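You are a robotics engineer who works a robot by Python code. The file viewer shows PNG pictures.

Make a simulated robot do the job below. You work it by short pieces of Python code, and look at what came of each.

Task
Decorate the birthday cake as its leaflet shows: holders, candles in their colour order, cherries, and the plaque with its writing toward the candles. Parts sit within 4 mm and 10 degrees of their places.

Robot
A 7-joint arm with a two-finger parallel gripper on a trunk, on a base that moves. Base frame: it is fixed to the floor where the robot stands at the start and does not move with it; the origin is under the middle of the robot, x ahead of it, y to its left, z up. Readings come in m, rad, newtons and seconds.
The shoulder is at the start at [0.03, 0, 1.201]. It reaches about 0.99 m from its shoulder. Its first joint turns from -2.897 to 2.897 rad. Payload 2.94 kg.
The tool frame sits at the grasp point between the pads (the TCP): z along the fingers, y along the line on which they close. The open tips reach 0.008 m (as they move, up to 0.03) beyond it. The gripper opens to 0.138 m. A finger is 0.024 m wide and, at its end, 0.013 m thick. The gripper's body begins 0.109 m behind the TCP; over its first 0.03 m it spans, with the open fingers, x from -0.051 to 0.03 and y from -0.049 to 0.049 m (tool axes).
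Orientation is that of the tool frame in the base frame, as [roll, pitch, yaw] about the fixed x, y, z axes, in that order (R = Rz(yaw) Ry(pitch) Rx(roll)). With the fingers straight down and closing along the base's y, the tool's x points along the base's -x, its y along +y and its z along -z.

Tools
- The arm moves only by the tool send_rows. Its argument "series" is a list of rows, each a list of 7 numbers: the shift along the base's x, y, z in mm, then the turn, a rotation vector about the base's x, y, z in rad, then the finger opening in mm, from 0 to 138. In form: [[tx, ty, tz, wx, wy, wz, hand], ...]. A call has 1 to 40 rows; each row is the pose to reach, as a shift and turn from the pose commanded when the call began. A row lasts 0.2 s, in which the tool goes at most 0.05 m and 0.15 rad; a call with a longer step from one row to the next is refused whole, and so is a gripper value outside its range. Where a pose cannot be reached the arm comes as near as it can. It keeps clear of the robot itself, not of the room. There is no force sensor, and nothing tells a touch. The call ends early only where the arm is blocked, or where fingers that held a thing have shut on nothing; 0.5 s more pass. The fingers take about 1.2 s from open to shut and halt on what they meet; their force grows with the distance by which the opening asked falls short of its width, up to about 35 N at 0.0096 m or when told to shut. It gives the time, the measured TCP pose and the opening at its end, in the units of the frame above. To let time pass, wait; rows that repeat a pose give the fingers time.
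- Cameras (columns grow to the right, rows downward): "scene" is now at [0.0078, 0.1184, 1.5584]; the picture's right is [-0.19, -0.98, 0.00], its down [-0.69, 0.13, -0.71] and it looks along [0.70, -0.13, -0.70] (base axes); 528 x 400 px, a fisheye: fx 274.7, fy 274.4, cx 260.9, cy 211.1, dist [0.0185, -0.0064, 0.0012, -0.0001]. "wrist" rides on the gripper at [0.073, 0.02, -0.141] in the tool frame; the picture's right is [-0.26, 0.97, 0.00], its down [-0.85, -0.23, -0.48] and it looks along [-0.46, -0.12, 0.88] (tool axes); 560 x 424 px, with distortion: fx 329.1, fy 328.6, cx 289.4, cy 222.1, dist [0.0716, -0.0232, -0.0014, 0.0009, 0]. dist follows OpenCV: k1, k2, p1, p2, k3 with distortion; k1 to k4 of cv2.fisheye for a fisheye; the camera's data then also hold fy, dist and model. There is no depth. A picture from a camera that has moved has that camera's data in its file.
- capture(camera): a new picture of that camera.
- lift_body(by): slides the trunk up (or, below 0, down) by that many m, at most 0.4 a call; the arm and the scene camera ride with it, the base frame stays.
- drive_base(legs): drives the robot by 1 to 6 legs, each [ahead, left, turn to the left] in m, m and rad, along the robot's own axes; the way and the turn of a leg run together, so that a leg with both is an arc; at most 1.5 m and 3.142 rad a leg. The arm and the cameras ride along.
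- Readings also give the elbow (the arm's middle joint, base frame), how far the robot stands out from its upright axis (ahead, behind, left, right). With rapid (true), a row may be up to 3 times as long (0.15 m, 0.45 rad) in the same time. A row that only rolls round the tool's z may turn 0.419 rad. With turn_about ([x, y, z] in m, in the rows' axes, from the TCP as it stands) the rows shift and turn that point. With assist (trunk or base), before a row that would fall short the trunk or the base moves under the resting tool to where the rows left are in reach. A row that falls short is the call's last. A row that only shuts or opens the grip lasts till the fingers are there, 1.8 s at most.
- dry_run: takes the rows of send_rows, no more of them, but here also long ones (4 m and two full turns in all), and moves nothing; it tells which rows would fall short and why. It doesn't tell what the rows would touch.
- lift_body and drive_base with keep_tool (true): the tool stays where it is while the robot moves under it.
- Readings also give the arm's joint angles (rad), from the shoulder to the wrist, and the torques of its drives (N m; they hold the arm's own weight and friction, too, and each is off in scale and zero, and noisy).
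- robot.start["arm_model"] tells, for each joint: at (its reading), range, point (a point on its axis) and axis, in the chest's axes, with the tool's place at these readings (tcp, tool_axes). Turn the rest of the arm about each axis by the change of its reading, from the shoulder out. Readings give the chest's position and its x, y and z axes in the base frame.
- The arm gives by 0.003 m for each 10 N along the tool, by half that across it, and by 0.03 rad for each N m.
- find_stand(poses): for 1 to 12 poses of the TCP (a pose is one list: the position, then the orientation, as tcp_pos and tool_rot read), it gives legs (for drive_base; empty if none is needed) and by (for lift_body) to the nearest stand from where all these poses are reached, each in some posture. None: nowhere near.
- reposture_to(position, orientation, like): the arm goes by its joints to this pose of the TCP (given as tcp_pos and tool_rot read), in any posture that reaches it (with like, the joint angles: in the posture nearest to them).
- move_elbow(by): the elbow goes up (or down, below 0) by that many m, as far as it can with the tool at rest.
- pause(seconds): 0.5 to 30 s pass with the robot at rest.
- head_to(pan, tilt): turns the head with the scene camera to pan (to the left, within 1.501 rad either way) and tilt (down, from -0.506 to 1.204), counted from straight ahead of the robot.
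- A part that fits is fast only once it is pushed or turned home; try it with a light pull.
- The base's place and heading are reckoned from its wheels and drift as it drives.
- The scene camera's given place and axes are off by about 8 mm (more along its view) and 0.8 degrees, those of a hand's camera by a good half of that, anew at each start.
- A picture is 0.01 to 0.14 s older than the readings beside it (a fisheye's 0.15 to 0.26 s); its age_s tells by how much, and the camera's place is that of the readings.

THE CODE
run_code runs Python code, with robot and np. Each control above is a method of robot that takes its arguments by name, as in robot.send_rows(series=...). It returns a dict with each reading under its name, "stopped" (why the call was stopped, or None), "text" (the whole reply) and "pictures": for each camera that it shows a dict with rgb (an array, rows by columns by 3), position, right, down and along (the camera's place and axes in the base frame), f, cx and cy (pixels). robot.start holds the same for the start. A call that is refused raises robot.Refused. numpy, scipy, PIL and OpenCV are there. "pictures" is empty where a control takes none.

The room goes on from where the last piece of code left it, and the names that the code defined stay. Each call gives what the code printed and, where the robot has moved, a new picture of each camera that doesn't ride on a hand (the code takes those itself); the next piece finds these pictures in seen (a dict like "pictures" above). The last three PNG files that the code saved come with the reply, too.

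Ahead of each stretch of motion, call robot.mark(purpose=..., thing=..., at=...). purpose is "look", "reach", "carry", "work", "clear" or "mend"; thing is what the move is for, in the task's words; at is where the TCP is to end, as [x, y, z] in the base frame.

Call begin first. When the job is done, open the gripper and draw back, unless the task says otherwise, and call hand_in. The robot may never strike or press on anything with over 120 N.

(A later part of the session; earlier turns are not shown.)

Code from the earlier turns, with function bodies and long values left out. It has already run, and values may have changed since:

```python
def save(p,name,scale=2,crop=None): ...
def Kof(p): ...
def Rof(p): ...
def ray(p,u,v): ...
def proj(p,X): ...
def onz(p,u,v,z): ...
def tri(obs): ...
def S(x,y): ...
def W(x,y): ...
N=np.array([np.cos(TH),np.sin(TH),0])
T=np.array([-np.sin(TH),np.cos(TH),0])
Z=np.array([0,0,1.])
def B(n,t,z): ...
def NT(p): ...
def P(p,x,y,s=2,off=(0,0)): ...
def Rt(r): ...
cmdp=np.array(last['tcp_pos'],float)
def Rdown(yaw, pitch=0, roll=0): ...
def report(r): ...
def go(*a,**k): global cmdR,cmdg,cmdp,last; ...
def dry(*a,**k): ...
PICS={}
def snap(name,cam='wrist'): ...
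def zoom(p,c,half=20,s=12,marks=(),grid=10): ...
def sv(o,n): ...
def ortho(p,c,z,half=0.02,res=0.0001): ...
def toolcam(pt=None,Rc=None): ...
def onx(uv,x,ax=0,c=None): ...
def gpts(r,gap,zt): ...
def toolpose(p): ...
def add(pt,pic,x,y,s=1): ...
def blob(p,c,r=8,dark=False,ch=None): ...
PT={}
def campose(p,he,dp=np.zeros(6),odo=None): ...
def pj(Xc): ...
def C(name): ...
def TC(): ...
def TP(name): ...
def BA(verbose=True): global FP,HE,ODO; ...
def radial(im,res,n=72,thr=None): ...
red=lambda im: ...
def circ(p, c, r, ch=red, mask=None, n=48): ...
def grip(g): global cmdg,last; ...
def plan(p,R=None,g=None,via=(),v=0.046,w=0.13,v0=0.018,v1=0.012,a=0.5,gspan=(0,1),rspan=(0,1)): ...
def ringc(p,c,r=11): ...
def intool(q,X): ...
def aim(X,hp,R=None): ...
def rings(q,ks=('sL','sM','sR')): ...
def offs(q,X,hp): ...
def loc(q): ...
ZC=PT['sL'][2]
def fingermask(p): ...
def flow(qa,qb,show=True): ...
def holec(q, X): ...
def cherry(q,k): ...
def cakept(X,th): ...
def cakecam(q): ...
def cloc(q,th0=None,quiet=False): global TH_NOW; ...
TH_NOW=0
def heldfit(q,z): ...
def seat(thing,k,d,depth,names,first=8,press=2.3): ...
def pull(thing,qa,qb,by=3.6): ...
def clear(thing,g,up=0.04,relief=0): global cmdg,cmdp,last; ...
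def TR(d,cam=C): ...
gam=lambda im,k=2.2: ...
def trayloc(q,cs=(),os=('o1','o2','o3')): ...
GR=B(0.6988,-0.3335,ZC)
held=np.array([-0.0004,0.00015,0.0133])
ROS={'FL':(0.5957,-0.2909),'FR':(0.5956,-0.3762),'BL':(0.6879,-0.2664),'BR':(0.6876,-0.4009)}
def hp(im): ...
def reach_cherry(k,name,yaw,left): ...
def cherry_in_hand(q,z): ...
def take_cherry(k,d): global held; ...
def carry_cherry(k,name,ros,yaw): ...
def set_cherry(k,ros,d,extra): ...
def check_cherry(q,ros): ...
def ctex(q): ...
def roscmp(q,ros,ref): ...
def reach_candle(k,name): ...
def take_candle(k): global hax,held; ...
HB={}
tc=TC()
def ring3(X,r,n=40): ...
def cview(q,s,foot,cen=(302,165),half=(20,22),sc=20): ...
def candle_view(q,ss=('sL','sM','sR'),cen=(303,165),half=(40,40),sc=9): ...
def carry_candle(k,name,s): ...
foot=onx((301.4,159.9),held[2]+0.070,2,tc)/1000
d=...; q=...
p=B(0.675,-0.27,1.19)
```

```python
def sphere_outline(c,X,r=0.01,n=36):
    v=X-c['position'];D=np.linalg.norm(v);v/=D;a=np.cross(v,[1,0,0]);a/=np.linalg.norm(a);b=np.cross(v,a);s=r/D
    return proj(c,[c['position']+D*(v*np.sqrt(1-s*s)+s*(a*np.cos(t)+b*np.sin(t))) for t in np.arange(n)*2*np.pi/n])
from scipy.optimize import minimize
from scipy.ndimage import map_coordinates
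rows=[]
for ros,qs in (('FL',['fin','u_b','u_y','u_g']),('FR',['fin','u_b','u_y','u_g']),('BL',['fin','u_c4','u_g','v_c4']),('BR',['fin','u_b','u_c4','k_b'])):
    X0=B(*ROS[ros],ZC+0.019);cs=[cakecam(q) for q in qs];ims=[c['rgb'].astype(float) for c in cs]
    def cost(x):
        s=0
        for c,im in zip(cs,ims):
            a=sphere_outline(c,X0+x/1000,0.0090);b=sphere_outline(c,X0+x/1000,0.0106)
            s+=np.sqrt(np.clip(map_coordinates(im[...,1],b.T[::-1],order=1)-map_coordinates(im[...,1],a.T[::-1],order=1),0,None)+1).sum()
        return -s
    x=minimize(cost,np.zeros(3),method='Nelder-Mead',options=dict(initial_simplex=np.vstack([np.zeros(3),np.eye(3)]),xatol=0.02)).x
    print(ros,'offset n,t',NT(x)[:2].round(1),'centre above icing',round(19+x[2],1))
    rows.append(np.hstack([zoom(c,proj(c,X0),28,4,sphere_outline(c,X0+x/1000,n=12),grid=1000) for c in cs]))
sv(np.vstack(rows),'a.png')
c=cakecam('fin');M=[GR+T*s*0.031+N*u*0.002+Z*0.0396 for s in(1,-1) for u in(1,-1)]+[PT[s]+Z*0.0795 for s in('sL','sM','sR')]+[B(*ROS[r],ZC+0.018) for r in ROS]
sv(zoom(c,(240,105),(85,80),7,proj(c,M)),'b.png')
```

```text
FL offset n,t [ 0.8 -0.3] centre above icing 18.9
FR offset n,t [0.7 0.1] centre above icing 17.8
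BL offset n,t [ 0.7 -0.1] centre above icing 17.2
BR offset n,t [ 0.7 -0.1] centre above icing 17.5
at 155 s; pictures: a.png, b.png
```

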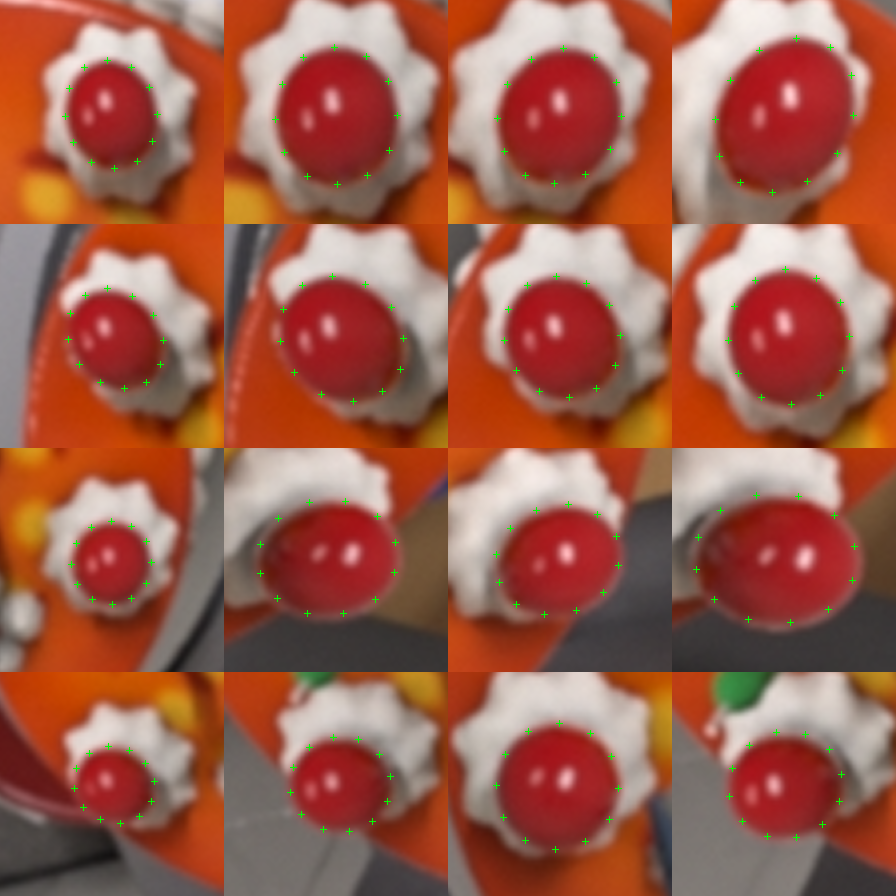

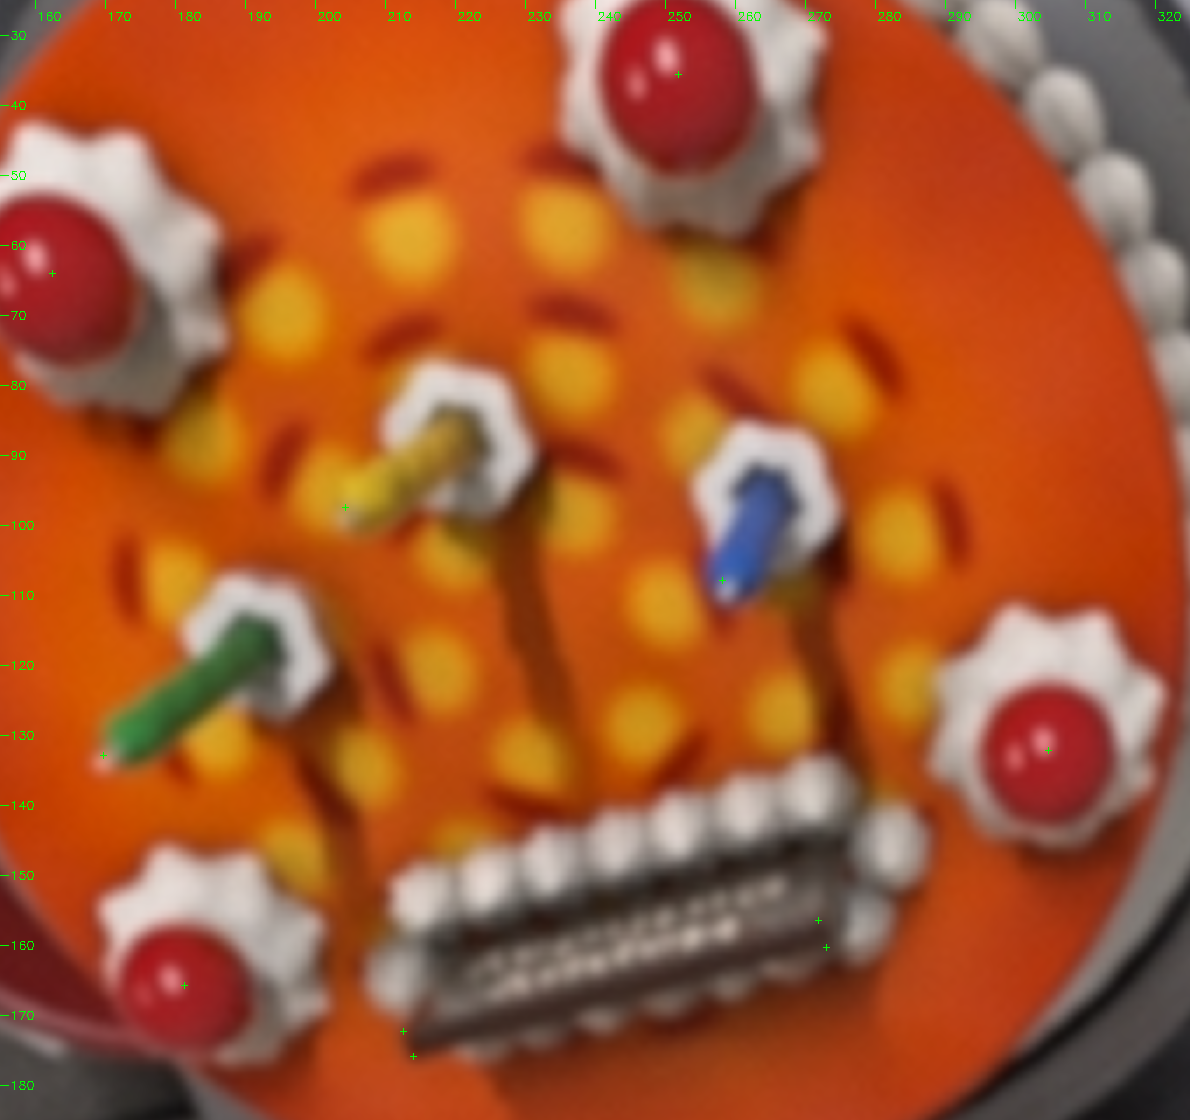

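Request:
hand_in()

```text
Handed in.
```

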